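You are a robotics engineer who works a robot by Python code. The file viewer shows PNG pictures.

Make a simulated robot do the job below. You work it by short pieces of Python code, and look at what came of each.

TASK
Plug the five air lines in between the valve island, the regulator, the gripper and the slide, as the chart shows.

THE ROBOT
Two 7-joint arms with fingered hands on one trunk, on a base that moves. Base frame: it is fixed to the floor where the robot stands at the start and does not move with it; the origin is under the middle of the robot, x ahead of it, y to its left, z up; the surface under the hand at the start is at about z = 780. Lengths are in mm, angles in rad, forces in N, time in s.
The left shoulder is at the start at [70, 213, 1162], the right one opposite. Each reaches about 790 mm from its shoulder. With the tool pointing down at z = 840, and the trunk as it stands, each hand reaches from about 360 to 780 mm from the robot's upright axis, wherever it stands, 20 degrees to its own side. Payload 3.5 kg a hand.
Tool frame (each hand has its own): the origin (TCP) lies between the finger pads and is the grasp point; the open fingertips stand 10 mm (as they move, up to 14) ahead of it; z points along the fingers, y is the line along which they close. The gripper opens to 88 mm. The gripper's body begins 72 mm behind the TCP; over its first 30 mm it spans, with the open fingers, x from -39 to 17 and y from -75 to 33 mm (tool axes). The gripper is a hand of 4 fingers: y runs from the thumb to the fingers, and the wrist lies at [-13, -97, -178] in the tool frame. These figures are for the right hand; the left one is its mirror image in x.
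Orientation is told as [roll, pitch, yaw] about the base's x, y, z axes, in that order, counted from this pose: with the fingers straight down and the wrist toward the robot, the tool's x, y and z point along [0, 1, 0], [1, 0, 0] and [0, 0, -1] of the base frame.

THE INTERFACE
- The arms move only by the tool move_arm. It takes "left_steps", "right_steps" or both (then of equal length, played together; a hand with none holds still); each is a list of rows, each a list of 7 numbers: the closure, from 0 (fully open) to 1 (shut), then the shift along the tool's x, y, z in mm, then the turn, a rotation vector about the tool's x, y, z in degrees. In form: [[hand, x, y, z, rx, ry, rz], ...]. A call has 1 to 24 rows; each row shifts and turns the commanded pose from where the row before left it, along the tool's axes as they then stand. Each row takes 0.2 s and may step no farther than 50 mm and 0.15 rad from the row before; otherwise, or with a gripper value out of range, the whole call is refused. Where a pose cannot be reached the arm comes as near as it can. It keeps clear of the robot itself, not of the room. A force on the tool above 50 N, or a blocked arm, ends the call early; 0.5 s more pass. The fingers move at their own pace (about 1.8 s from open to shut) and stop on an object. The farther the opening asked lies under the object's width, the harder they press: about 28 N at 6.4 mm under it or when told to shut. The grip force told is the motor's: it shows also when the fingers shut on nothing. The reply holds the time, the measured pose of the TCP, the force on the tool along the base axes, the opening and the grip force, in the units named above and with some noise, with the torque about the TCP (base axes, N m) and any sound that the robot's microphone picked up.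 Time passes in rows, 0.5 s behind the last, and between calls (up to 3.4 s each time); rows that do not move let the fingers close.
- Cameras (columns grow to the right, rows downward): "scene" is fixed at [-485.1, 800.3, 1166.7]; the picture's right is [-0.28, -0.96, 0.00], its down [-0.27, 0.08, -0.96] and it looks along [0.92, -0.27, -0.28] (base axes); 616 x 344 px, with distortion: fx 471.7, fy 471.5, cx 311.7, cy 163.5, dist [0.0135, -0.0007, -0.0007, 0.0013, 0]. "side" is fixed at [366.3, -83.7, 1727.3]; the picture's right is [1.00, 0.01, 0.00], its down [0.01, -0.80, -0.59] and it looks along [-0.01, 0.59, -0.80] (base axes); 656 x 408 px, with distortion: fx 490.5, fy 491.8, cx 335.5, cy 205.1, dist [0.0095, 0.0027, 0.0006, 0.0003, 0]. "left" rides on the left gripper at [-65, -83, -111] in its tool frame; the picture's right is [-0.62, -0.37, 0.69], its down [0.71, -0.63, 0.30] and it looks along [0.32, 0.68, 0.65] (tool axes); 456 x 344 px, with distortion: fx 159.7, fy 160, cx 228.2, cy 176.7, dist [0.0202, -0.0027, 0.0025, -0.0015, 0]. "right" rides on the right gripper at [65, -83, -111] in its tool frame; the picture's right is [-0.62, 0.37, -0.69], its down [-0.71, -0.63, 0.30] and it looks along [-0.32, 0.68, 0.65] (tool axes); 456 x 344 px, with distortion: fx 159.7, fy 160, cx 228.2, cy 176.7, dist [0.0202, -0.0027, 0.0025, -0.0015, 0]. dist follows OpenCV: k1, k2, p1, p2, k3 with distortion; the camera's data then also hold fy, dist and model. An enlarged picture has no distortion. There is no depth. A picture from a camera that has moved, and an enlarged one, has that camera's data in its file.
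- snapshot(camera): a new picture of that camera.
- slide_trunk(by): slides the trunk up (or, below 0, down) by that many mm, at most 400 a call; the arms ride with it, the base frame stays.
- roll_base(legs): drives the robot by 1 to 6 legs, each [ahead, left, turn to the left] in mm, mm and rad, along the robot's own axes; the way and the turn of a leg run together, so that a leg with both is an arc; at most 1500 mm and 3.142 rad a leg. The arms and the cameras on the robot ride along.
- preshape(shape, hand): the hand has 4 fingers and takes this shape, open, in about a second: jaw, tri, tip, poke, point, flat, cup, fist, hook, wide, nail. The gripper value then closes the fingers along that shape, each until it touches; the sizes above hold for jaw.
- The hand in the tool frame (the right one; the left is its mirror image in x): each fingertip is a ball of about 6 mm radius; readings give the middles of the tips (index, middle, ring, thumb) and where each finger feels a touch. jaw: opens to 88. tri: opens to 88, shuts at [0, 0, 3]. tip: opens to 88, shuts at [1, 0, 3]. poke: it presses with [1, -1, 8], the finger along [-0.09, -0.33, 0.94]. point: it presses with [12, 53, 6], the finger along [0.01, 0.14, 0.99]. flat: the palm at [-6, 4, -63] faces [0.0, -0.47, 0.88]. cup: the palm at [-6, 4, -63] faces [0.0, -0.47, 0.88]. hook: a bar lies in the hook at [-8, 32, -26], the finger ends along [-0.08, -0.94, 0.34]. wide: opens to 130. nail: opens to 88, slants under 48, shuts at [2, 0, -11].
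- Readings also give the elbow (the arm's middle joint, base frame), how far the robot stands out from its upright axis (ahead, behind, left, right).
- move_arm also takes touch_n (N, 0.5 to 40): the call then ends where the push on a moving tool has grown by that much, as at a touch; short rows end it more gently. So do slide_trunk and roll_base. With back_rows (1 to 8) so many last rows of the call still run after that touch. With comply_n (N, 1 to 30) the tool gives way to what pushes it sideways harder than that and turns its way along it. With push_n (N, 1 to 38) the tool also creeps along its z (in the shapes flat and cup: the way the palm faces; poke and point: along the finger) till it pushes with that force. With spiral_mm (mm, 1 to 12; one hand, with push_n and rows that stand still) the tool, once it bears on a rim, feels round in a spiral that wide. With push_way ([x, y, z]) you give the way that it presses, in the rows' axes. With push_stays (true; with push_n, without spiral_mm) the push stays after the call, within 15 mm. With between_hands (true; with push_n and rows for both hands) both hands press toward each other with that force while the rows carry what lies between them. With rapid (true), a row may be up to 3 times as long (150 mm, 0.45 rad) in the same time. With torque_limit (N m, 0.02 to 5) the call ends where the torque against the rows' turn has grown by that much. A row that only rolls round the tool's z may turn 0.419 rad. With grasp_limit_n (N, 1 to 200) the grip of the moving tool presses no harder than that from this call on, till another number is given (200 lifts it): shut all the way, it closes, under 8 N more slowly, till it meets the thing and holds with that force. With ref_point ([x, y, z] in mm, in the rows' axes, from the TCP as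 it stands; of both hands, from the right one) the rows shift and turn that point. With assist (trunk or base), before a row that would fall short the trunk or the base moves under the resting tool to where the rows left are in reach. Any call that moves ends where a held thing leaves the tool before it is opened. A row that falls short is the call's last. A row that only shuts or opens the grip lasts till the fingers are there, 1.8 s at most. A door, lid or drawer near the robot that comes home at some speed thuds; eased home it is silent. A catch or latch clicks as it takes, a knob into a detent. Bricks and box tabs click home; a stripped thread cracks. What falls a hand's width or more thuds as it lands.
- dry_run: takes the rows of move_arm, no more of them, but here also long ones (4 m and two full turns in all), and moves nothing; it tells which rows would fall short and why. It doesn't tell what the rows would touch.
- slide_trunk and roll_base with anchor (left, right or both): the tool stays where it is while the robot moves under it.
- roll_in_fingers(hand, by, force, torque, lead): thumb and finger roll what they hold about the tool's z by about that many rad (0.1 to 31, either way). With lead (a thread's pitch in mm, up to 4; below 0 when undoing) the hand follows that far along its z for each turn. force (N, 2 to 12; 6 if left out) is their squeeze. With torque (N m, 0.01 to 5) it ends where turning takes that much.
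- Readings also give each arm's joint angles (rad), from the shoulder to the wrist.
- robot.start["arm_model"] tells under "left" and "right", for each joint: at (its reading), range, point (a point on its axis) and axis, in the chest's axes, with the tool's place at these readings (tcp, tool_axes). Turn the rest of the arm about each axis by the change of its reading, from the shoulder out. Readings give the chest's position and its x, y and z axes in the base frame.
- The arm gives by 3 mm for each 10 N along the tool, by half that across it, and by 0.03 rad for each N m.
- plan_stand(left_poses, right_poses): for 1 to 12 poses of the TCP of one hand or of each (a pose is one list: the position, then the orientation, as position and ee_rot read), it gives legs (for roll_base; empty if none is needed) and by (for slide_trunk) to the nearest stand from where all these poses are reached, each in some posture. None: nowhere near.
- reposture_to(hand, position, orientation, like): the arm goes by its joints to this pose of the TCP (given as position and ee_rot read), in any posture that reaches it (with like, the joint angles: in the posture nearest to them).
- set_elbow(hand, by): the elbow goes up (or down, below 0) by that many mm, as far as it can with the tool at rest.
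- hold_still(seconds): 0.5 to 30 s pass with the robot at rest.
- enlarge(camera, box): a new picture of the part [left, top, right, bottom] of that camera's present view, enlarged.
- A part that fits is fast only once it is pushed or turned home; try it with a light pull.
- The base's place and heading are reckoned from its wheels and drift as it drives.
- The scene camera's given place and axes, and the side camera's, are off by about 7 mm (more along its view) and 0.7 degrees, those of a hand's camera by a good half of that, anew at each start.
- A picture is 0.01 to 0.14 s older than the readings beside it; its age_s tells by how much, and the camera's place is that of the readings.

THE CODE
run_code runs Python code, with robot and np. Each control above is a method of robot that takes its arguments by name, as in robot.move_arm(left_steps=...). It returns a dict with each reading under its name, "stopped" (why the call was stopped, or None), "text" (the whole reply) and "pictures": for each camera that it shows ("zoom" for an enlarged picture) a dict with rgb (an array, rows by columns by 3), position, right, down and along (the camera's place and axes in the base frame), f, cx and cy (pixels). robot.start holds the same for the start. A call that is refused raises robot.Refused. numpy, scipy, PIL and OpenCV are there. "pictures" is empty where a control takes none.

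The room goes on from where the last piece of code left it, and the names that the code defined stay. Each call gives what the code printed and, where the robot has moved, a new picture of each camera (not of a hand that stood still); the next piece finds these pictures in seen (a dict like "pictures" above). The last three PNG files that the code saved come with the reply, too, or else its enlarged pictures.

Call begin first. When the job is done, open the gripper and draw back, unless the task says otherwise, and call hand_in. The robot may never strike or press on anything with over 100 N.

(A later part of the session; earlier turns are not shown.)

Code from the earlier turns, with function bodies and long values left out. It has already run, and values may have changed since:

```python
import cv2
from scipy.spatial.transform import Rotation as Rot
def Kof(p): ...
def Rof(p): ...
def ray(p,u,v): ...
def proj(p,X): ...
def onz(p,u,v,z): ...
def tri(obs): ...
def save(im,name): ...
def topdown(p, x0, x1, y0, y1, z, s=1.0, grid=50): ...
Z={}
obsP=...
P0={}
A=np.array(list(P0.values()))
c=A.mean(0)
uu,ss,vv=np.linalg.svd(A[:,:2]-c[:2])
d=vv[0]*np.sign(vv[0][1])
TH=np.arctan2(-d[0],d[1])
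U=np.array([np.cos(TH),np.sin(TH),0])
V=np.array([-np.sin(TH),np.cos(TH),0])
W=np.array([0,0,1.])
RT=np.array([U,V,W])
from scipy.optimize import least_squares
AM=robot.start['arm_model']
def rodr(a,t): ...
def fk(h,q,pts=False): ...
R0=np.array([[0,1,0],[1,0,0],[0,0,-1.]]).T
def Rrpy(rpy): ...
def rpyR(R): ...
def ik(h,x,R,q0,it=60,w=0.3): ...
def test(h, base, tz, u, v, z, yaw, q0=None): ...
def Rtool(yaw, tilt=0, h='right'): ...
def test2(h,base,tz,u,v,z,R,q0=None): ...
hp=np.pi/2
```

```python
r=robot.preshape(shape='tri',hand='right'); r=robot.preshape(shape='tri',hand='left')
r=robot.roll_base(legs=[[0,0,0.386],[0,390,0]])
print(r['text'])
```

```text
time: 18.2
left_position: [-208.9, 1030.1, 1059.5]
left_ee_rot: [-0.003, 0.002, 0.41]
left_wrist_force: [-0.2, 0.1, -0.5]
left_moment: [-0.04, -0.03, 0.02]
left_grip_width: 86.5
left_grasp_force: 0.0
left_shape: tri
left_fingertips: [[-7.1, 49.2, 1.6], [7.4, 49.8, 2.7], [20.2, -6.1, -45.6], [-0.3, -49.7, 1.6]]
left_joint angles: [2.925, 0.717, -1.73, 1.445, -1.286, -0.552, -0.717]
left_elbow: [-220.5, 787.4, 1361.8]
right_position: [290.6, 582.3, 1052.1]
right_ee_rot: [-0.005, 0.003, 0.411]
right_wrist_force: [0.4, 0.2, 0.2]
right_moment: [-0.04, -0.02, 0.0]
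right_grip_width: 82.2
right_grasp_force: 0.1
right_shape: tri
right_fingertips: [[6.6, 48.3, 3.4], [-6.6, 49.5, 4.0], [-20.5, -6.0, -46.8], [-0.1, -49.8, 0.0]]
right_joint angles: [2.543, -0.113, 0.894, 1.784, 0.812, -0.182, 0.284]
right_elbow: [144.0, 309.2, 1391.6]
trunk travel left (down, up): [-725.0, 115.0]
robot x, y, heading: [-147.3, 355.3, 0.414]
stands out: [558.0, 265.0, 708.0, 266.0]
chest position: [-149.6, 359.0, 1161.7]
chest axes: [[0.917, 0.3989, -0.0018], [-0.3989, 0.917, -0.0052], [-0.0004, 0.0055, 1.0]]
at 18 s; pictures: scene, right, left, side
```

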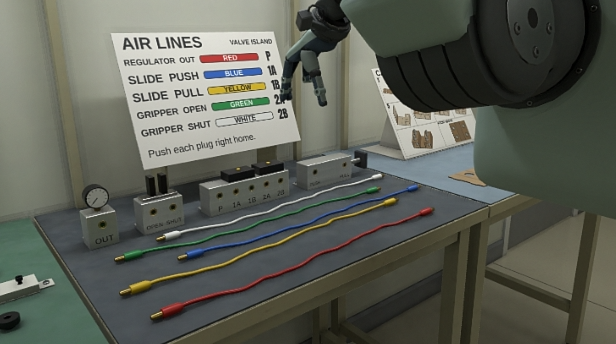

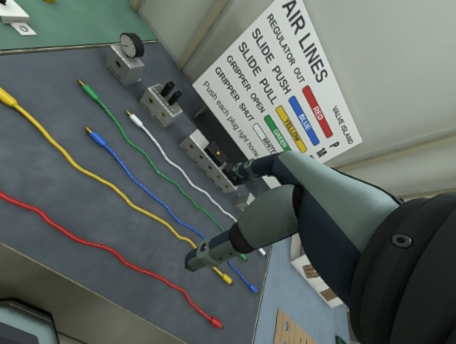

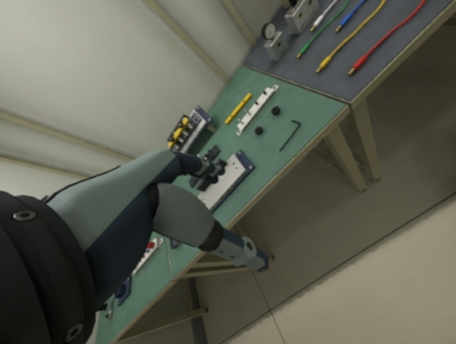

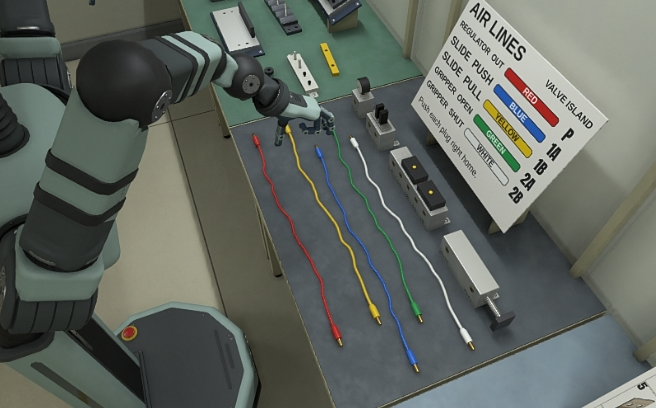

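```python
p=seen['side']
for z in [0,150,250,300,400]:
    print(z,[ (RT@onz(p,u,v,z))[:2] for u,v in [(243,335),(256,385),(215,308),(165,303)]])
print('edge',RT@onz(p,270,250,767),RT@onz(p,330,400,767))
print(RT@np.array([-147.3,355.3,0]))
```

```text
0 [array([245.443, 545.869]), array([240.074, 356.412]), array([174.889, 687.88 ]), array([  2.807, 778.402])]
150 [array([250.852, 479.758]), array([245.949, 306.754]), array([186.425, 609.436]), array([ 29.287, 692.098])]
250 [array([254.459, 435.684]), array([249.867, 273.648]), array([194.116, 557.141]), array([ 46.941, 634.562])]
300 [array([256.262, 413.647]), array([251.825, 257.095]), array([197.962, 530.993]), array([ 55.767, 605.794])]
400 [array([259.868, 369.573]), array([255.743, 223.99 ]), array([205.653, 478.697]), array([ 73.421, 548.257])]
edge [383.207 379.92  767.   ] [391.754  24.691 767.   ]
[ -2.683 384.614   0.   ]
at 18 s; pictures: none, as the robot has not moved
```

```python
r=robot.roll_base(legs=[[0,0,-0.028],[90,12,0]])
print(r['text'])
print(RT@np.r_[r['robot x, y, heading'][:2],0])
```

```text
time: 20.2
left_position: [-109.9, 1074.2, 1058.8]
left_ee_rot: [-0.003, 0.005, 0.383]
left_wrist_force: [0.6, 0.0, -0.4]
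left_moment: [0.0, -0.01, -0.01]
left_grip_width: 86.5
left_grasp_force: 0.1
left_shape: tri
left_fingertips: [[-7.1, 49.2, 1.6], [7.4, 49.8, 2.7], [20.2, -6.1, -45.6], [-0.3, -49.7, 1.6]]
left_joint angles: [2.925, 0.724, -1.726, 1.435, -1.285, -0.553, -0.712]
left_elbow: [-132.0, 835.2, 1362.6]
right_position: [377.1, 614.7, 1051.9]
right_ee_rot: [-0.004, 0.005, 0.383]
right_wrist_force: [-0.5, 0.2, -0.1]
right_moment: [0.01, 0.01, 0.02]
right_grip_width: 82.2
right_grasp_force: 0.1
right_shape: tri
right_fingertips: [[6.6, 48.3, 3.4], [-6.6, 49.5, 4.0], [-20.5, -6.0, -46.8], [-0.1, -49.8, 0.0]]
right_joint angles: [2.541, -0.12, 0.894, 1.775, 0.813, -0.185, 0.283]
right_elbow: [216.7, 347.6, 1390.8]
trunk travel left (down, up): [-725.0, 115.0]
robot x, y, heading: [-71.9, 397.2, 0.384]
stands out: [561.0, 265.0, 707.0, 269.0]
chest position: [-67.0, 402.5, 1161.5]
chest axes: [[0.9276, 0.3736, -0.0043], [-0.3736, 0.9276, -0.0029], [0.0029, 0.0043, 1.0]]
[ 82.944 395.041   0.   ]
at 20 s; pictures: scene, right, left, side
```

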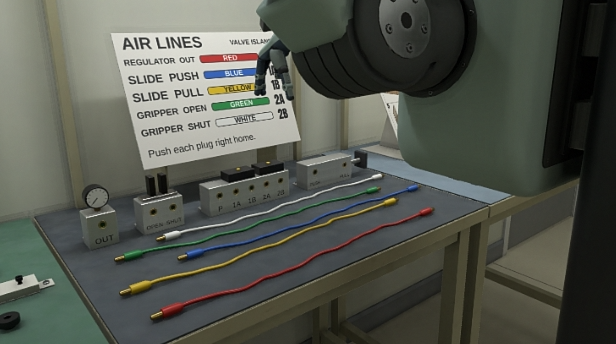

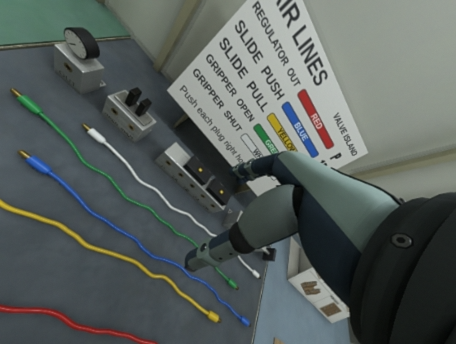

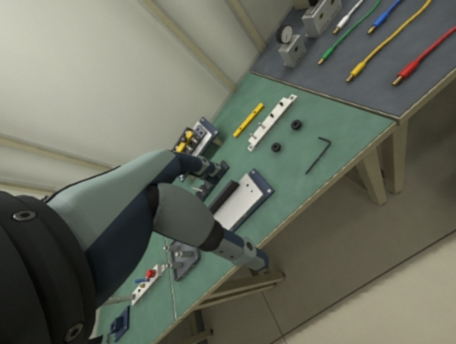

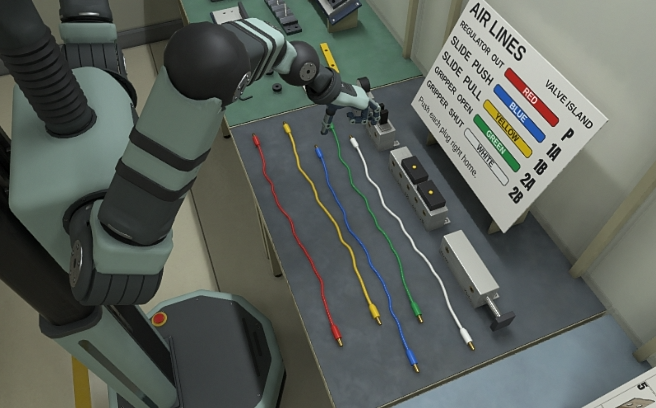

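```python
S={'r':r}
CL={'left':0.0,'right':0.0}
def upd(r):
    S['r']=r; return r
def pose(h,r=None):
    r=r or S['r']; return RT@np.array(r[h+'_position']), RT@Rrpy(r[h+'_ee_rot'])
def force(h,r=None):
    r=r or S['r']; return RT@np.array(r[h+'_wrist_force'])
def mkrows(x0,Ra,x1,Rb,cl,ds=30,da=0.12,nmin=1):
    rv=Rot.from_matrix(Ra.T@Rb).as_rotvec(); n=int(max(nmin,np.ceil(np.linalg.norm(x1-x0)/ds),np.ceil(np.linalg.norm(rv)/da)))
    rows=[];R=Ra.copy()
    for i in range(n):
        rows.append([float(cl)]+list(map(float,R.T@(x1-x0)/n))+list(map(float,np.degrees(rv/n))))
        R=R@Rot.from_rotvec(rv/n).as_matrix()
    return rows
def brief(h,r=None):
    r=r or S['r']; x,R=pose(h,r)
    print(h,'t',r['time'],'pos',x.round(1),'rpy',np.degrees(rpyR(R)).round(1),'F',force(h,r).round(1),'w',r[h+'_grip_width'],'g',r[h+'_grasp_force'],'stop',r['stopped'])
    extra=[l for l in r['text'].split('\n') if any(k in l.lower() for k in('sound','click','short','touch','heard','thud','slid','spiral','sank'))]
    if extra: print('   ',extra)
def path(h,wps,cl=None,ds=30,da=0.12,quiet=False,**kw):
    if cl is None: cl=CL[h]
    CL[h]=cl
    x,R=pose(h); rows=[]
    for x1,R1 in wps:
        x1=x if x1 is None else np.array(x1,float); R1=R if R1 is None else R1
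        rows+=mkrows(x,R,x1,R1,cl,ds,da); x,R=x1,R1
    for i in range(0,len(rows),24):
        r=upd(robot.move_arm(**{h+'_steps':rows[i:i+24]},**kw))
        if r['stopped']: break
    if not quiet or r['stopped']: brief(h)
    return r
def goto(h,x=None,R=None,**kw): return path(h,[(x,R)],**kw)
def rel(h,d,**kw):
    x,R=pose(h); return goto(h,x+np.array(d,float),R,**kw)
def toT(p):
    q=dict(p)
    for k in('position','right','down','along'): q[k]=RT@np.array(p[k])
    return q
goto('right',[500,150,1000],Rtool(0,0,'right'))
print(S['r']['right_joint angles'])
x=RT.T@np.array([500,700,1010.]); R=RT.T@Rtool(0,0,'left')
q,e,m,P=test2('left',(83,395,0),0,500,700,1010,Rtool(0,0,'left'),[1.9,0.3,0,1.6,0,0.3,-0.3]); print(q,e,m,P[3])
rows=mkrows(*pose('left'),np.array([500,700,1010.]),Rtool(0,0,'left'),0)
print(robot.dry_run(left_steps=rows)['text'])
```

```text
right t 22.7 pos [ 498.5  149.5 1000.6] rpy [-0.1  0.1 -0.2] F [0.  0.1 0.4] w 82.2 g 0.1 stop None
[2.805, 0.759, 0.365, 2.456, 0.737, 0.244, -0.246]
[ 2.679 -0.142 -0.719  2.362 -0.699  0.137 -0.375] 2.4679188241121716e-13 0.15173959563713568 [218.316 186.438 255.117]
left hand would fall short: row 14 (row 14: the arm would meet the robot's body; short by 6.0 mm and 0.0 rad; another posture of the arm reaches the last pose; with assist the robot looks for a place from which the rows are in reach)
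left fingertips at the last pose, as now bent (base frame): [[247.0, 848.0, 1009.0], [243.0, 862.0, 1008.0], [185.0, 854.0, 1057.0], [152.0, 818.0, 1010.0]]
at 23 s; pictures: scene, right, side
```

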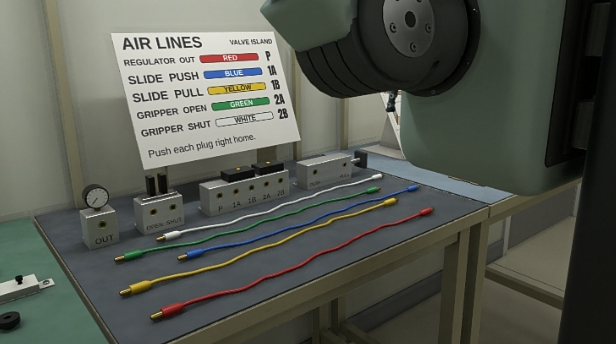

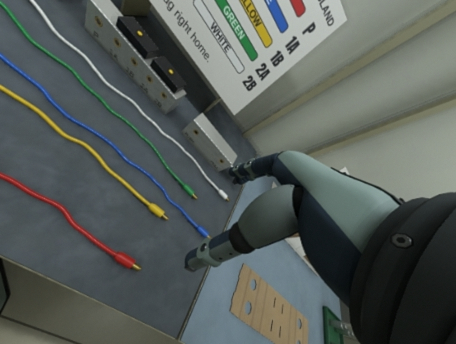

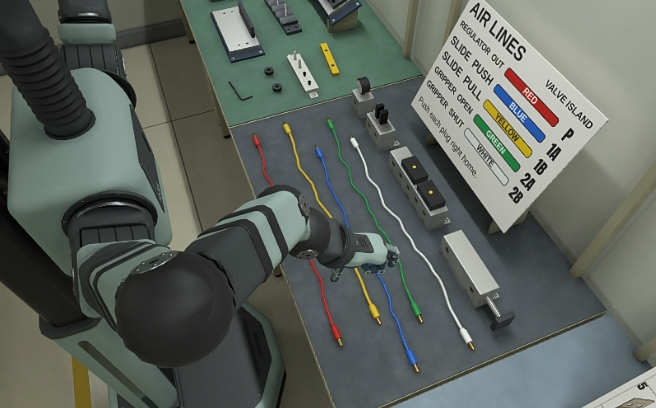

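```python
def repost(h,x,R,like=None):
    kw={} if like is None else {'like':[float(a) for a in like]}
    r=upd(robot.reposture_to(hand=h,position=list(map(float,RT.T@np.array(x,float))),orientation=list(map(float,rpyR(RT.T@R))),**kw)); brief(h); return r
q,e,m,P=test2('left',(83,395,0),0,540,800,1030,Rtool(0,0,'left'),[2.4,0.6,-0.3,1.9,-0.5,0.1,-0.2]); print(q,e,m,P[3])
repost('left',[540,800,1030],Rtool(0,0,'left'),q)
print(S['r']['left_joint angles'],RT@S['r']['left_elbow'])
```

```text
[ 2.497  0.021 -0.976  1.98  -0.917 -0.04  -0.355] 1.569959984355085e-13 0.4227789420280941 [257.218 239.765 226.93 ]
left t 25.3 pos [ 541.3  798.2 1029.8] rpy [ 0.2 -0.1 -0. ] F [-0.   0.4  0.6] w 86.5 g 0.0 stop None
[2.525, 0.019, -0.976, 2.011, -0.901, -0.04, -0.379] [ 337.484  634.095 1392.   ]
at 25 s; pictures: scene, left, side
```

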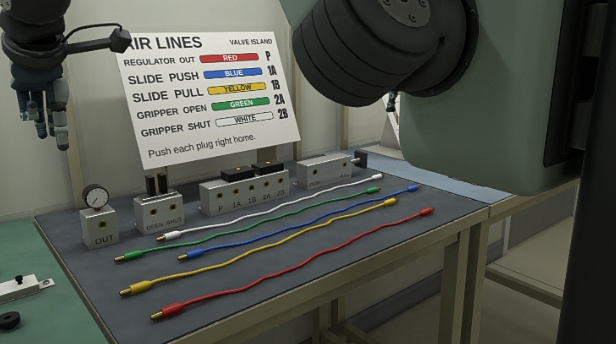

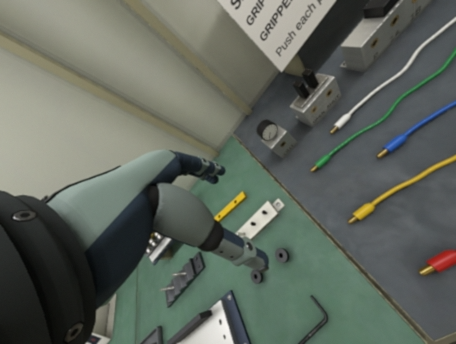

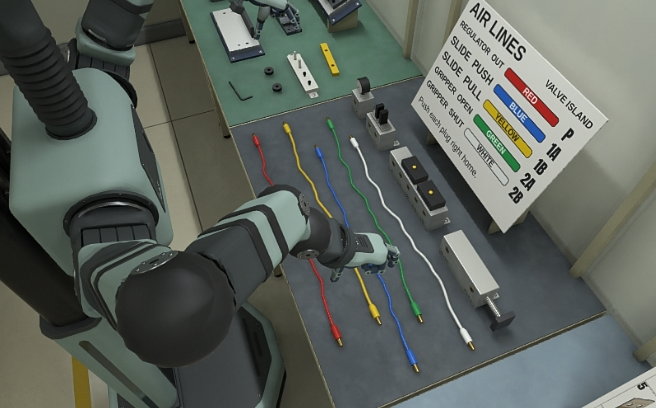

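```python
import time, datetime
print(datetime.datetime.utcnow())
TILT=np.radians(15)
goto('left',[600,640,930],Rtool(-hp,TILT,'left'),cl=0.7)
print(S['r']['left_joint angles'],RT@S['r']['left_elbow'],S['r']['left_fingertips'])
PT={k:RT@v for k,v in P0.items()}
for k in PT: PT[k]=np.array([727,PT[k][1],823.])
p=toT(S['r']['pictures']['left'])
for k in PT: print(k,proj(p,PT[k])[0])
t0=time.time()
z=toT(robot.enlarge(camera='left',box=[200,20,400,170])['pictures']['zoom']); print(time.time()-t0)
x,R=pose('left'); print(R.T@(z['position']-x), R.T@Rof(z).T, R.T@(p['position']-x))
```

```text
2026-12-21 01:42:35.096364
left t 28.6 pos [599.6 641.7 931.3] rpy [ 15.    0.  -90.1] F [-0.3 -0.2  0.3] w 27.0 g 0.1 stop None
[2.164, 0.145, -0.546, 1.574, -1.182, -0.349, -1.487] [ 405.835  663.633 1301.1  ] [[-6.7, 19.5, 3.0], [6.8, 19.3, 3.2], [20.2, -6.1, -45.6], [-0.1, -20.0, 1.9]]
Traceback (most recent call last):
  File "code13", line 9, in <module>
    p=toT(S['r']['pictures']['left'])
          ~~~~~~~~~~~~~~~~~~^^^^^^^^
KeyError: 'left'
at 29 s; pictures: scene, left, side
```

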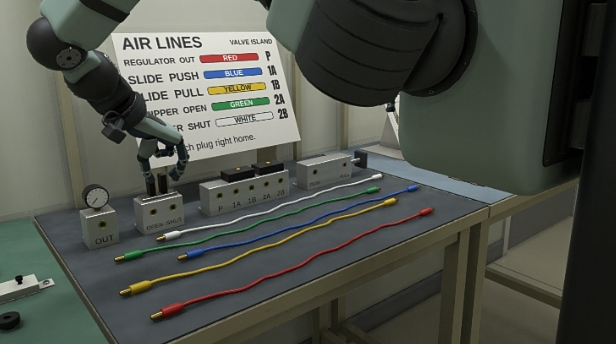

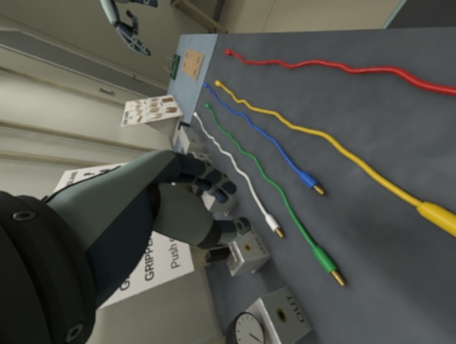

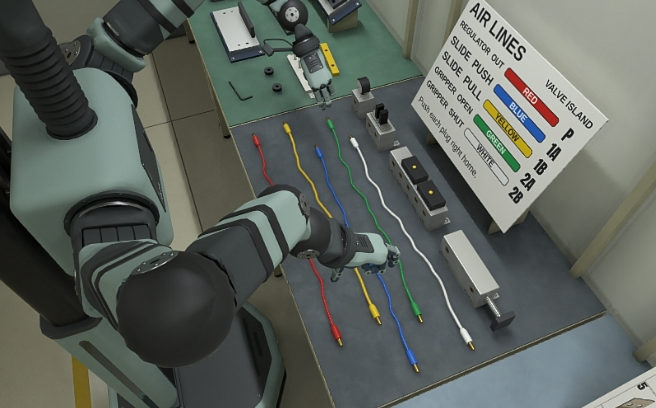

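```python
SZ={'left':(456,344),'right':(456,344),'scene':(616,344),'side':(656,408)}
def snap(c):
    r=robot.snapshot(camera=c); p=toT(r['pictures'][c]); p['cam']=c; return p
def zoomat(p,X,mag=6):
    c=p['cam']; w,hh=SZ[c]; u,v=proj(p,X)[0]; bw,bh=w/mag,hh/mag
    l=float(np.clip(u-bw/2,0,w-bw)); t=float(np.clip(v-bh/2,0,hh-bh))
    z=toT(robot.enlarge(camera=c,box=[int(round(l)),int(round(t)),int(round(l+bw)),int(round(t+bh))])['pictures']['zoom']); z['cam']=c; return z
def rect(p,c,e1,e2,half,res):
    if np.isscalar(half): half=(half,half)
    a=np.arange(-half[0],half[0]+1e-6,res); b=np.arange(-half[1],half[1]+1e-6,res); A,B=np.meshgrid(a,b)
    P=np.array(c,float)+A.reshape(-1,1)*np.array(e1,float)+B.reshape(-1,1)*np.array(e2,float)
    uv=proj(p,P).astype(np.float32)
    return cv2.remap(p['rgb'],uv[:,0].reshape(A.shape),uv[:,1].reshape(A.shape),cv2.INTER_CUBIC)
p=snap('left'); r=robot.hold_still(seconds=0.5); upd(r)
for k in PT: print(k,proj(p,PT[k])[0])
x,R=pose('left')
t0=time.time(); zz=[zoomat(p,PT[k]) for k in ['OUT','OPEN']]; print(time.time()-t0)
for z in zz+[p,snap('left'),snap('left')]: print(R.T@(z['position']-x), z['position'], z['along'], z['f'],z['cx'],z['cy'])
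ims=[rect(z,PT[k],[0,-1,0],[0,0,-1],20,0.2) for z,k in zip(zz,['OUT','OPEN'])]
ims+=[rect(toT(Z['sc_reg']),RT@P0['OUT'],[0,-1,0],[0,0,-1],20,0.2),rect(toT(Z['sd_reg']),RT@P0['OUT'],[0,-1,0],[0,0,-1],20,0.2)]
save(np.hstack(ims),'a.png'); save(np.hstack([z['rgb'] for z in zz]),'b.png')
```

```text
OUT [281.291 320.077]
OPEN [248.069 249.995]
SHUT [238.486 229.89 ]
P [220.097 191.465]
1A [214.839 180.518]
1B [210.236 170.947]
2A [206.185 162.537]
2B [202.585 155.07 ]
PUSH [194.8   138.954]
PULL [189.035 127.042]
1.5101072788238525
[ -65.569  -84.017 -110.221] [ 507.551  725.595 1020.8  ] [ 0.482 -0.683 -0.548] 973.0 -89.6 -651.7
[ -65.569  -84.017 -110.221] [ 507.551  725.595 1020.8  ] [ 0.482 -0.683 -0.548] 962.6 109.0 -262.9
[ -65.417  -83.942 -110.077] [ 507.736  725.52  1020.7  ] [ 0.481 -0.684 -0.548] 159.7 228.2 176.7
[ -65.569  -84.017 -110.221] [ 507.551  725.595 1020.8  ] [ 0.482 -0.683 -0.548] 159.7 228.2 176.7
[ -65.569  -84.017 -110.221] [ 507.551  725.595 1020.8  ] [ 0.482 -0.683 -0.548] 159.7 228.2 176.7
at 29 s; pictures: scene, side, a.png, b.png
```

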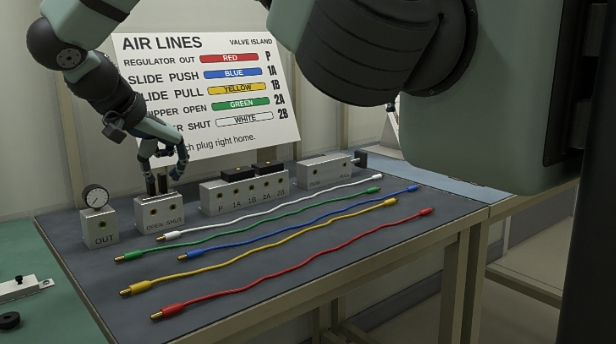

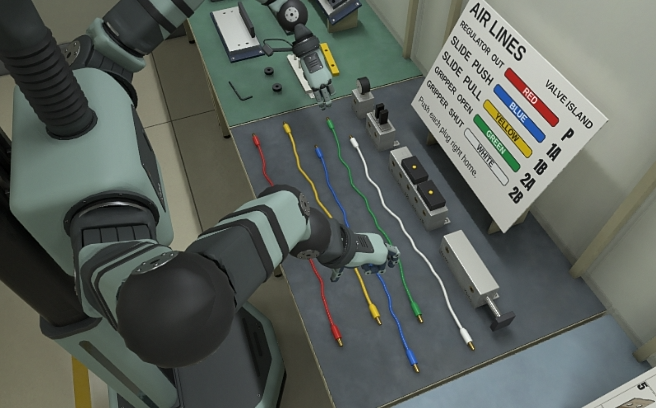

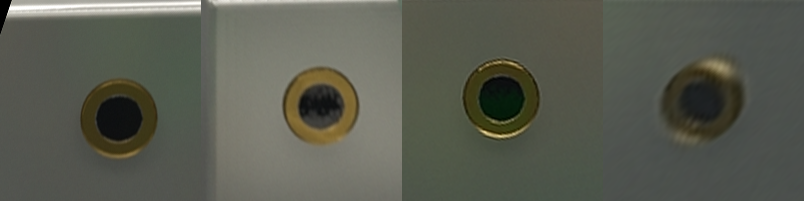

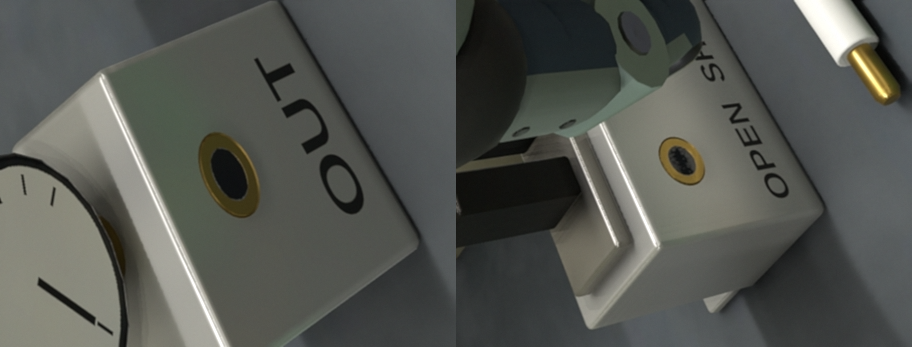

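```python
def ringfind(z,c,half=18,res=0.15):
    im=rect(z,c,[0,-1,0],[0,0,-1],half,res).astype(np.float32)
    g=((im[...,0]+im[...,1])/2-im[...,2])/(im.mean(2)+25)
    g=np.clip(g-0.12,0,0.3)/0.3
    n=int(10.5/res); a=np.arange(-n,n+1)*res; rr=np.hypot(*np.meshgrid(a,a))
    T=np.clip((7.5-rr)/0.4+.5,0,1)*np.clip((rr-4.5)/0.4+.5,0,1)
    m=cv2.matchTemplate(g.astype(np.float32),T.astype(np.float32),cv2.TM_CCOEFF_NORMED)
    j,i=np.unravel_index(m.argmax(),m.shape); sc=m[j,i]
    di=dj=0
    if 0<i<m.shape[1]-1 and 0<j<m.shape[0]-1:
        di=0.5*(m[j,i-1]-m[j,i+1])/(m[j,i-1]-2*sc+m[j,i+1]); dj=0.5*(m[j-1,i]-m[j+1,i])/(m[j-1,i]-2*sc+m[j+1,i])
    else: sc=0
    X=np.array(c,float)+np.array([0,-1,0])*((i+di+n)*res-half)+np.array([0,0,-1])*((j+dj+n)*res-half)
    vis=im.astype(np.uint8).copy(); cv2.circle(vis,(int((i+di+n)*8),int((j+dj+n)*8)),int(7.5/res*8),(255,0,0),1,cv2.LINE_AA,3)
    return X,float(sc),cv2.resize(vis,(100,100),interpolation=cv2.INTER_AREA)
OBS=[]; VIS=[]; NV=[0]
def gather(h,maxd=520,names=None):
    upd(robot.hold_still(seconds=0.5)); p=snap(h); NV[0]+=1; out=[]
    for k in names or PT:
        d=PT[k]-p['position']; uv=proj(p,PT[k])[0]; dn=np.linalg.norm(d)
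        if d@p['along']<=0 or dn>maxd or d[0]/dn<0.35 or not(12<uv[0]<444 and 12<uv[1]<332): continue
        z=zoomat(p,PT[k]); X,sc,vis=ringfind(z,PT[k])
        if sc>0.8:
            dc=Rof(z)@(X-z['position']); OBS.append(dict(cam=h,view=NV[0],k=k,d=dc/np.linalg.norm(dc),pos=z['position'],R=Rof(z),sc=sc)); VIS.append(vis); out.append((k,round(sc,2),(X-PT[k])[1:].round(1).tolist()))
    print(h,NV[0],out)
def sheet(ims,n=10):
    ims=list(ims)+[np.zeros_like(ims[0])]*((-len(ims))%n); return np.vstack([np.hstack(ims[i:i+n]) for i in range(0,len(ims),n)])
def Rins(h,tilt=TILT,roll=0,yaw=0,pitch=0):
    return rodr([0,0,1],yaw)@rodr([0,1,0],pitch)@rodr([1,0,0],roll)@Rtool(-hp if h=='left' else hp,tilt,h)
gather('left')
for x,R in [([640,540,880],Rins('left')),([640,400,880],Rins('left')),([600,480,900],Rtool(-0.8,0,'left')),([630,640,880],Rtool(-0.1,0,'left')),([620,780,900],Rtool(0,0.3,'left'))]:
    r=goto('left',x,R); gather('left')
save(sheet(VIS),'a.png')
```

```text
left 1 [('OUT', 0.92, [-3.8, -3.7]), ('OPEN', 0.98, [-4.0, -1.3])]
left t 31.7 pos [639.2 540.3 880.3] rpy [ 14.7  -0.1 -90.2] F [ 0.5 -1.6  0.8] w 27.0 g 0.0 stop None
left 2 [('SHUT', 0.96, [-1.4, -0.1]), ('P', 0.98, [0.4, 2.3])]
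left t 33.7 pos [640.5 400.2 881.2] rpy [ 15.5   0.1 -90.3] F [-0.3  0.4 -0.7] w 27.0 g 0.1 stop None
left 3 [('P', 0.98, [1.0, 2.5]), ('1A', 0.99, [1.6, 3.5]), ('1B', 0.98, [2.8, 4.4]), ('2B', 0.95, [6.4, 6.2])]
left t 35.9 pos [597.7 480.2 899.8] rpy [ -0.2  -0.2 -45.6] F [-0.2  0.2  0.6] w 27.0 g 0.0 stop None
left 4 [('OPEN', 0.94, [2.0, -0.3]), ('SHUT', 0.98, [1.7, 0.6]), ('2A', 0.96, [5.6, 4.6]), ('2B', 0.95, [7.3, 5.3])]
left t 38.6 pos [630.7 639.3 879.8] rpy [ 0.5  0.  -5.6] F [-0.2 -0.1  0.1] w 27.0 g 0.1 stop None
left 5 [('OPEN', 0.82, [1.1, -1.4]), ('SHUT', 0.98, [1.0, -0.5]), ('P', 0.98, [2.7, 1.6]), ('1A', 0.98, [4.0, 2.4]), ('1B', 0.98, [5.9, 3.2])]
left t 40.6 pos [619.6 781.  898.1] rpy [16.9  0.  -0.3] F [-0.5  0.3 -0.7] w 27.0 g 0.0 stop None
left 6 [('OUT', 0.89, [2.5, -4.7]), ('OPEN', 0.95, [0.9, -2.7])]
at 41 s; pictures: scene, left, side, a.png
```

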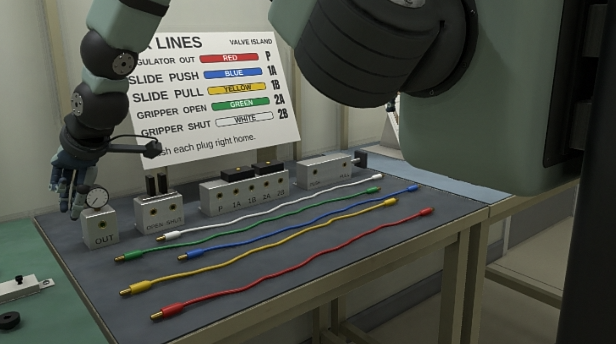

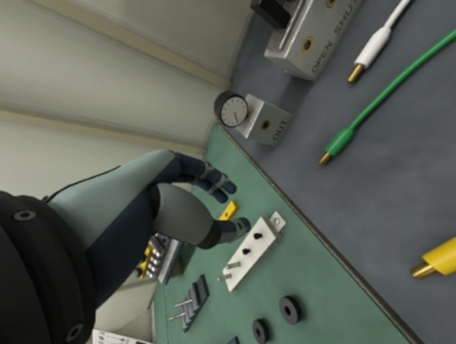

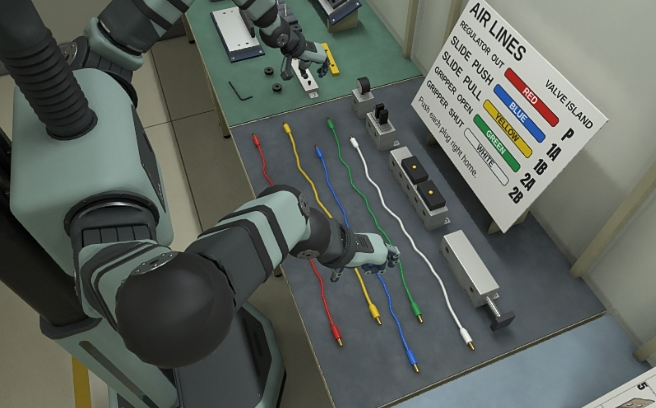

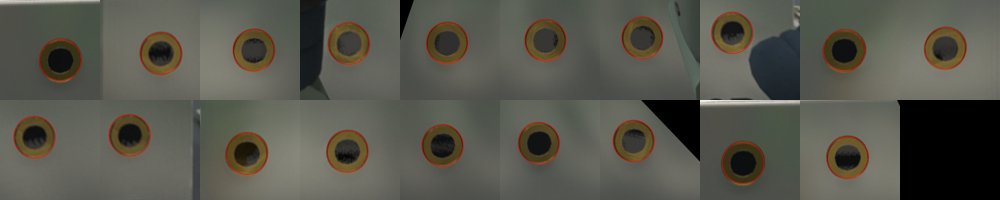

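```python
VIS=[]
for x,R in [([620,680,890],Rins('left',0.6)),([640,600,870],Rins('left',0.5,roll=-0.4)),([620,520,890],Rins('left',0.2,roll=0.35,yaw=0.3)),([650,450,860],Rins('left',0.3,yaw=0.15)),([640,520,900],Rrpy([0,-0.5,-0.3])),([640,690,880],Rrpy([0,-0.45,-0.5]))]:
    r=goto('left',x,R); gather('left')
goto('left',[560,830,1000],Rtool(-0.3,0,'left'))
for x,R in [([600,150,920],Rtool(0.8,0.1,'right')),([640,190,880],Rins('right')),([640,380,880],Rins('right')),([630,450,880],Rins('right',0.5,roll=0.4)),([620,300,890],Rins('right',0.2,roll=-0.35,yaw=-0.3)),([640,300,900],Rrpy([0,-0.5,0.3])),([630,220,880],Rtool(0.1,0,'right')),([620,60,890],Rtool(0,0.3,'right')),([640,130,880],Rrpy([0,-0.45,0.5])),([650,260,860],Rins('right',0.3,yaw=-0.15))]:
    r=goto('right',x,R,cl=0.7); gather('right')
save(sheet(VIS),'a.png')
```

```text
left t 44.3 pos [621.  680.5 890.5] rpy [ 34.4   0.1 -89.7] F [ 0.2 -0.2 -0.1] w 27.0 g 0.1 stop None
left 7 [('OUT', 0.93, [-5.5, -1.1]), ('OPEN', 0.98, [-5.4, 0.4]), ('SHUT', 0.81, [-4.6, 1.0]), ('P', 0.96, [-1.1, 2.6]), ('1A', 0.95, [0.6, 3.2]), ('1B', 0.93, [2.8, 3.9]), ('2A', 0.92, [5.4, 4.5])]
left t 46.2 pos [639.5 600.8 870.7] rpy [ 28.4 -23.1 -90.1] F [-1.2 -0.5  0.2] w 27.0 g 0.0 stop None
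left 8 [('OPEN', 0.96, [-3.6, 1.1]), ('SHUT', 0.96, [-3.1, 1.6]), ('P', 0.97, [0.2, 2.8]), ('1A', 0.95, [2.0, 3.2]), ('1B', 0.94, [4.3, 3.5]), ('2A', 0.92, [7.3, 4.1])]
left t 49.4 pos [621.3 519.4 889.6] rpy [ 11.8  20.1 -72.5] F [ 1.   0.8 -0.6] w 27.0 g 0.0 stop None
left 9 [('OPEN', 0.88, [-0.6, 0.4]), ('SHUT', 0.99, [-0.9, 1.4]), ('2A', 0.96, [5.2, 6.5]), ('2B', 0.95, [7.4, 7.3])]
left t 51.2 pos [649.1 452.2 859. ] rpy [ 17.    0.2 -81.5] F [-0.6  0.2  0.8] w 27.0 g 0.0 stop None
left 10 [('P', 0.98, [-0.4, 1.8]), ('1B', 0.98, [1.6, 3.2])]
left t 54.1 pos [639.9 519.5 899.7] rpy [ -0.6 -28.9 -17.3] F [-0.  -0.3  0.4] w 27.0 g 0.1 stop None
left 11 [('OPEN', 0.91, [5.3, -1.5]), ('SHUT', 0.96, [4.5, -0.9]), ('P', 0.98, [4.0, 0.5]), ('1A', 0.98, [4.3, 1.1]), ('1B', 0.98, [5.1, 1.5]), ('2A', 0.98, [6.2, 2.1])]
left t 57.0 pos [640.3 690.1 880.7] rpy [  0.1 -25.7 -28.1] F [-0.3  1.  -0.4] w 27.0 g 0.1 stop None
left 12 [('OPEN', 0.98, [-1.7, 0.5]), ('SHUT', 0.97, [-1.3, 1.1]), ('P', 0.98, [1.8, 2.5]), ('1A', 0.97, [3.6, 2.9]), ('1B', 0.96, [5.7, 3.4])]
left t 60.0 pos [559.5 830.7 999.7] rpy [  0.1  -0.1 -17.4] F [-0.1 -0.4  0.5] w 27.0 g 0.0 stop None
right t 62.7 pos [600.  150.6 920.4] rpy [-5.6 -0.1 45.9] F [ 0.2  0.9 -0.1] w 25.1 g 0.0 stop None
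right 13 [('P', 0.95, [0.6, 0.8]), ('1A', 0.96, [-0.2, 1.4]), ('1B', 0.96, [-0.8, 2.1]), ('2A', 0.96, [-0.9, 2.7]), ('2B', 0.97, [-0.8, 3.2])]
right t 65.0 pos [638.8 191.  880.5] rpy [-15.   -0.3  90.3] F [ 0.7 -0.4  0.7] w 25.0 g 0.0 stop None
right 14 [('P', 0.92, [0.7, 2.3]), ('1A', 0.94, [-0.6, 2.9])]
right t 67.5 pos [640.8 381.9 878.7] rpy [-15.1   0.2  90. ] F [0.  0.5 0.5] w 25.0 g 0.0 stop None
right 15 [('1A', 0.96, [1.4, 0.5]), ('2A', 0.97, [1.5, 1.8]), ('2B', 0.97, [2.1, 2.4])]
right t 69.3 pos [630.  447.7 881.3] rpy [-28.7 -22.7  89.9] F [1.2 0.1 0.3] w 25.0 g 0.2 stop None
right 16 [('OPEN', 0.89, [6.6, -1.0]), ('SHUT', 0.9, [4.8, -0.9]), ('P', 0.96, [2.0, -0.1]), ('1A', 0.96, [1.4, 0.2]), ('1B', 0.97, [1.3, 0.4])]
right t 72.6 pos [620.6 300.4 888.8] rpy [-11.5  19.8  72.5] F [ 0.2 -0.4  0. ] w 25.0 g 0.0 stop None
right 17 [('OPEN', 0.88, [3.9, -1.9]), ('SHUT', 0.91, [2.2, -1.3]), ('P', 0.97, [-0.2, 0.6]), ('2A', 0.82, [0.2, 2.4]), ('PUSH', 0.96, [4.2, 5.0])]
right t 75.7 pos [639.4 299.5 900.3] rpy [  0.5 -28.1  17. ] F [ 0.5  0.7 -0.1] w 25.0 g 0.2 stop None
right 18 [('OPEN', 0.87, [4.5, -0.1]), ('SHUT', 0.9, [3.1, 0.3]), ('P', 0.96, [1.1, 1.2]), ('1A', 0.97, [0.8, 1.5]), ('1B', 0.97, [1.0, 1.8]), ('2A', 0.97, [1.4, 2.2]), ('2B', 0.97, [2.2, 2.6]), ('PUSH', 0.96, [5.6, 3.4])]
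right t 77.5 pos [629.4 220.6 879.4] rpy [-0.3  0.   5.4] F [-0.2 -0.5  0.3] w 25.0 g 0.1 stop None
right 19 [('1A', 0.97, [-1.7, 3.3]), ('1B', 0.98, [-1.3, 3.9]), ('2A', 0.97, [-0.5, 4.6]), ('2B', 0.97, [0.4, 5.3])]
right t 79.8 pos [620.1  59.4 889.8] rpy [-17.2   0.1   0.1] F [ 0.4 -0.1 -0.5] w 25.0 g 0.0 stop None
right 20 []
right t 82.1 pos [641.4 130.  881.7] rpy [ -0.3 -26.   28.9] F [-0.5  0.4  0. ] w 25.0 g 0.1 stop None
right 21 [('P', 0.94, [1.1, 2.1]), ('1A', 0.95, [0.1, 2.3]), ('1B', 0.95, [-0.5, 2.7]), ('2A', 0.96, [-0.7, 3.0]), ('2B', 0.97, [-0.7, 3.4]), ('PUSH', 0.96, [0.9, 4.1])]
right t 84.9 pos [649.8 260.6 861.1] rpy [-17.   -0.3  81.4] F [ 0.  -0.2  0.4] w 25.0 g 0.0 stop None
right 22 [('OPEN', 0.86, [4.8, -0.4]), ('SHUT', 0.83, [2.9, -0.2]), ('P', 0.95, [-0.5, 0.8]), ('1A', 0.95, [-1.3, 1.2]), ('PUSH', 0.96, [1.6, 3.3])]
at 85 s; pictures: scene, right, left, side, a.png
```

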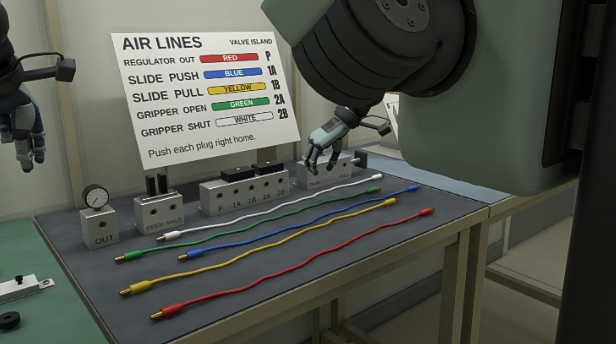

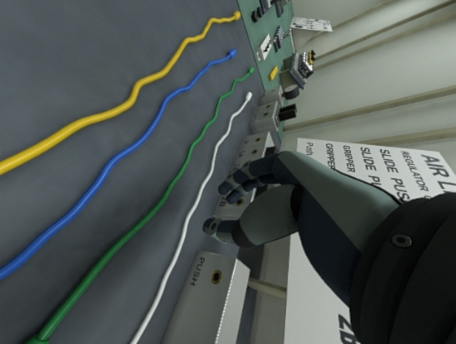

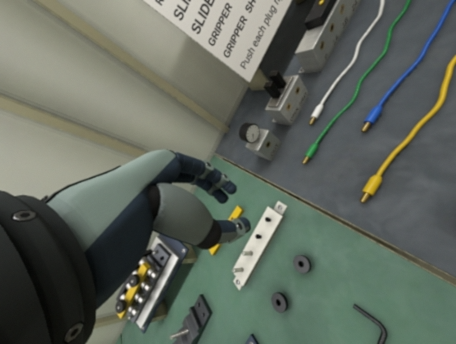

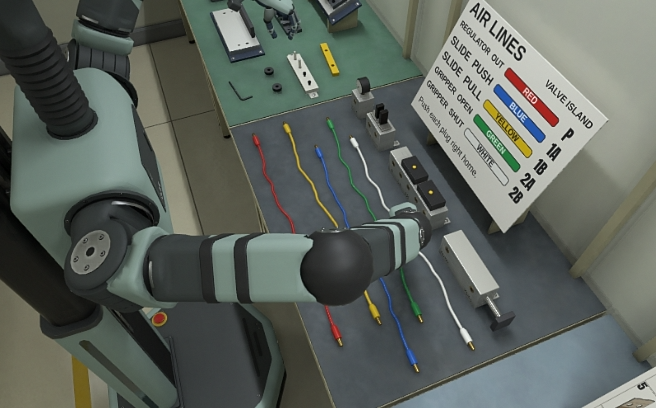

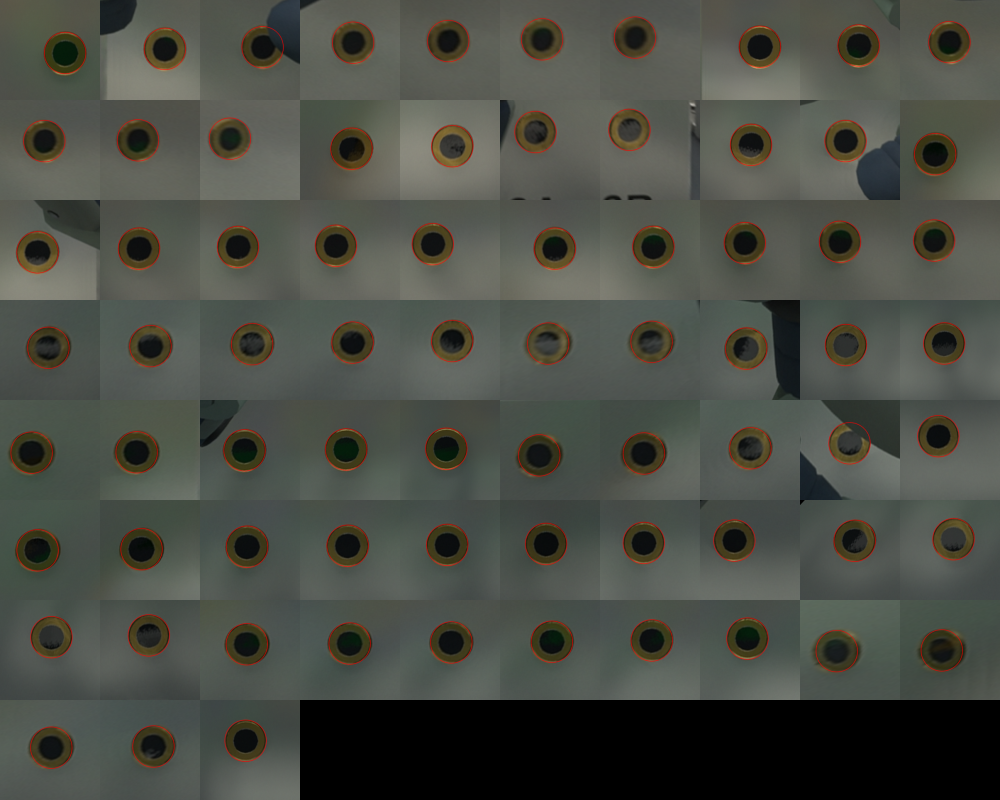

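```python
for x,R in [([630,150,880],Rins('right')),([630,40,880],Rins('right',0.3,yaw=-0.4)),([600,20,900],Rrpy([0,-0.3,0.5]))]:
    r=goto('right',x,R); gather('right')
goto('right',[560,20,990],Rtool(0.2,0,'right'))
names=list(PT)
def bundle():
    ob=[o for o in OBS if o['sc']>0.85]; views=sorted({o['view'] for o in ob}); vi={v:i for i,v in enumerate(views)}
    def unpack(x):
        return x[:30].reshape(10,3),{'left':x[30:36],'right':x[36:42]},x[42:].reshape(-1,6)
    def res(x,full=False):
        P,he,vn=unpack(x); out=[];mm=[]
        for o in ob:
            c=he[o['cam']]+vn[vi[o['view']]]
            d=Rot.from_rotvec(c[3:]/1000).as_matrix().T@(o['R']@(P[names.index(o['k'])]-o['pos'])-c[:3])
            n=np.linalg.norm(d); e=(d/n-o['d']); out+=list(e/np.hypot(0.0004,0.1/n)); mm.append(np.linalg.norm(e)*n)
        if full: return np.array(mm)
        out+=list(x[30:42]/np.tile([2.5,2.5,2.5,5,5,5],2)); out+=list((vn/np.array([.3,.3,.3,1.5,1.5,1.5])).ravel())
        return np.array(out)
    x0=np.r_[np.array([PT[k] for k in names]).ravel(),np.zeros(12+6*len(views))]
    s=least_squares(res,x0,loss='soft_l1'); P,he,vn=unpack(s.x); cov=np.linalg.inv(s.jac.T@s.jac); sd=np.sqrt(np.diag(cov))
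    print('res mm',res(s.x,True).mean(),res(s.x,True).max(),'cost',s.cost,len(ob)); print('view sd',vn.std(0))
    for i,k in enumerate(names): print(k,P[i].round(2),sd[3*i:3*i+3].round(2))
    print(he,sd[30:42]); return {k:P[i] for i,k in enumerate(names)},he
PB,HE=bundle()
```

```text
right t 86.7 pos [629.9 150.5 880.3] rpy [-15.1  -0.1  89.8] F [ 0.4 -0.5  0.5] w 25.0 g 0.1 stop None
right 23 [('P', 0.9, [5.1, -1.0]), ('1A', 0.92, [3.0, -0.4]), ('PULL', 0.95, [3.2, 4.3])]
right t 89.1 pos [632.4  39.3 880.9] rpy [-17.1   0.1  67.1] F [ 0.1  0.4 -0.2] w 25.0 g 0.0 stop None
right 24 [('1A', 0.92, [-0.6, 2.3]), ('1B', 0.93, [-1.9, 2.9]), ('2A', 0.94, [-2.5, 3.2]), ('2B', 0.95, [-3.0, 3.7]), ('PUSH', 0.96, [-2.8, 5.0])]
right t 91.5 pos [600.3  21.1 900.6] rpy [  0.  -17.4  28.6] F [ 0.1 -0.4  0. ] w 25.0 g 0.0 stop None
right 25 [('1A', 0.94, [-0.1, 3.0]), ('1B', 0.95, [-0.7, 3.5]), ('2A', 0.95, [-1.4, 3.8]), ('2B', 0.96, [-1.7, 4.3]), ('PUSH', 0.96, [-1.3, 5.5]), ('PULL', 0.95, [0.8, 6.5])]
right t 93.3 pos [560.2  20.2 989.9] rpy [-0.2 -0.1 11.3] F [ 0.5  0.2 -0.4] w 25.0 g 0.0 stop None
res mm 0.06382728339296372 0.19644175276874565 cost 41.850752084633605 102
view sd [0.12  0.28  0.198 1.943 1.065 0.668]
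OUT [718.36 720.32 824.09] [0.78 0.41 0.67]
OPEN [721.58 624.94 823.39] [0.38 0.33 0.49]
SHUT [722.76 584.86 823.3 ] [0.37 0.32 0.49]
P [725.73 479.48 823.05] [0.34 0.3  0.49]
1A [726.83 439.32 823.  ] [0.35 0.3  0.49]
1B [727.85 399.08 822.97] [0.36 0.3  0.5 ]
2A [728.83 358.96 822.99] [0.37 0.31 0.51]
2B [729.75 318.79 823.07] [0.38 0.33 0.51]
PUSH [732.46 213.55 823.04] [0.43 0.37 0.55]
PULL [737.04 114.27 821.63] [3.89 1.27 2.57]
{'left': array([ 1.711,  0.527, -0.139,  3.797,  3.758, -1.731]), 'right': array([-0.46 ,  0.3  , -0.173,  0.577, -1.113, -4.753])} [0.483 0.488 0.52  1.552 1.275 1.14  0.416 0.547 0.421 1.355 1.207 1.127]
at 93 s; pictures: scene, right, side, 293_zoom.png, 294_zoom.png, 295_zoom.png
```

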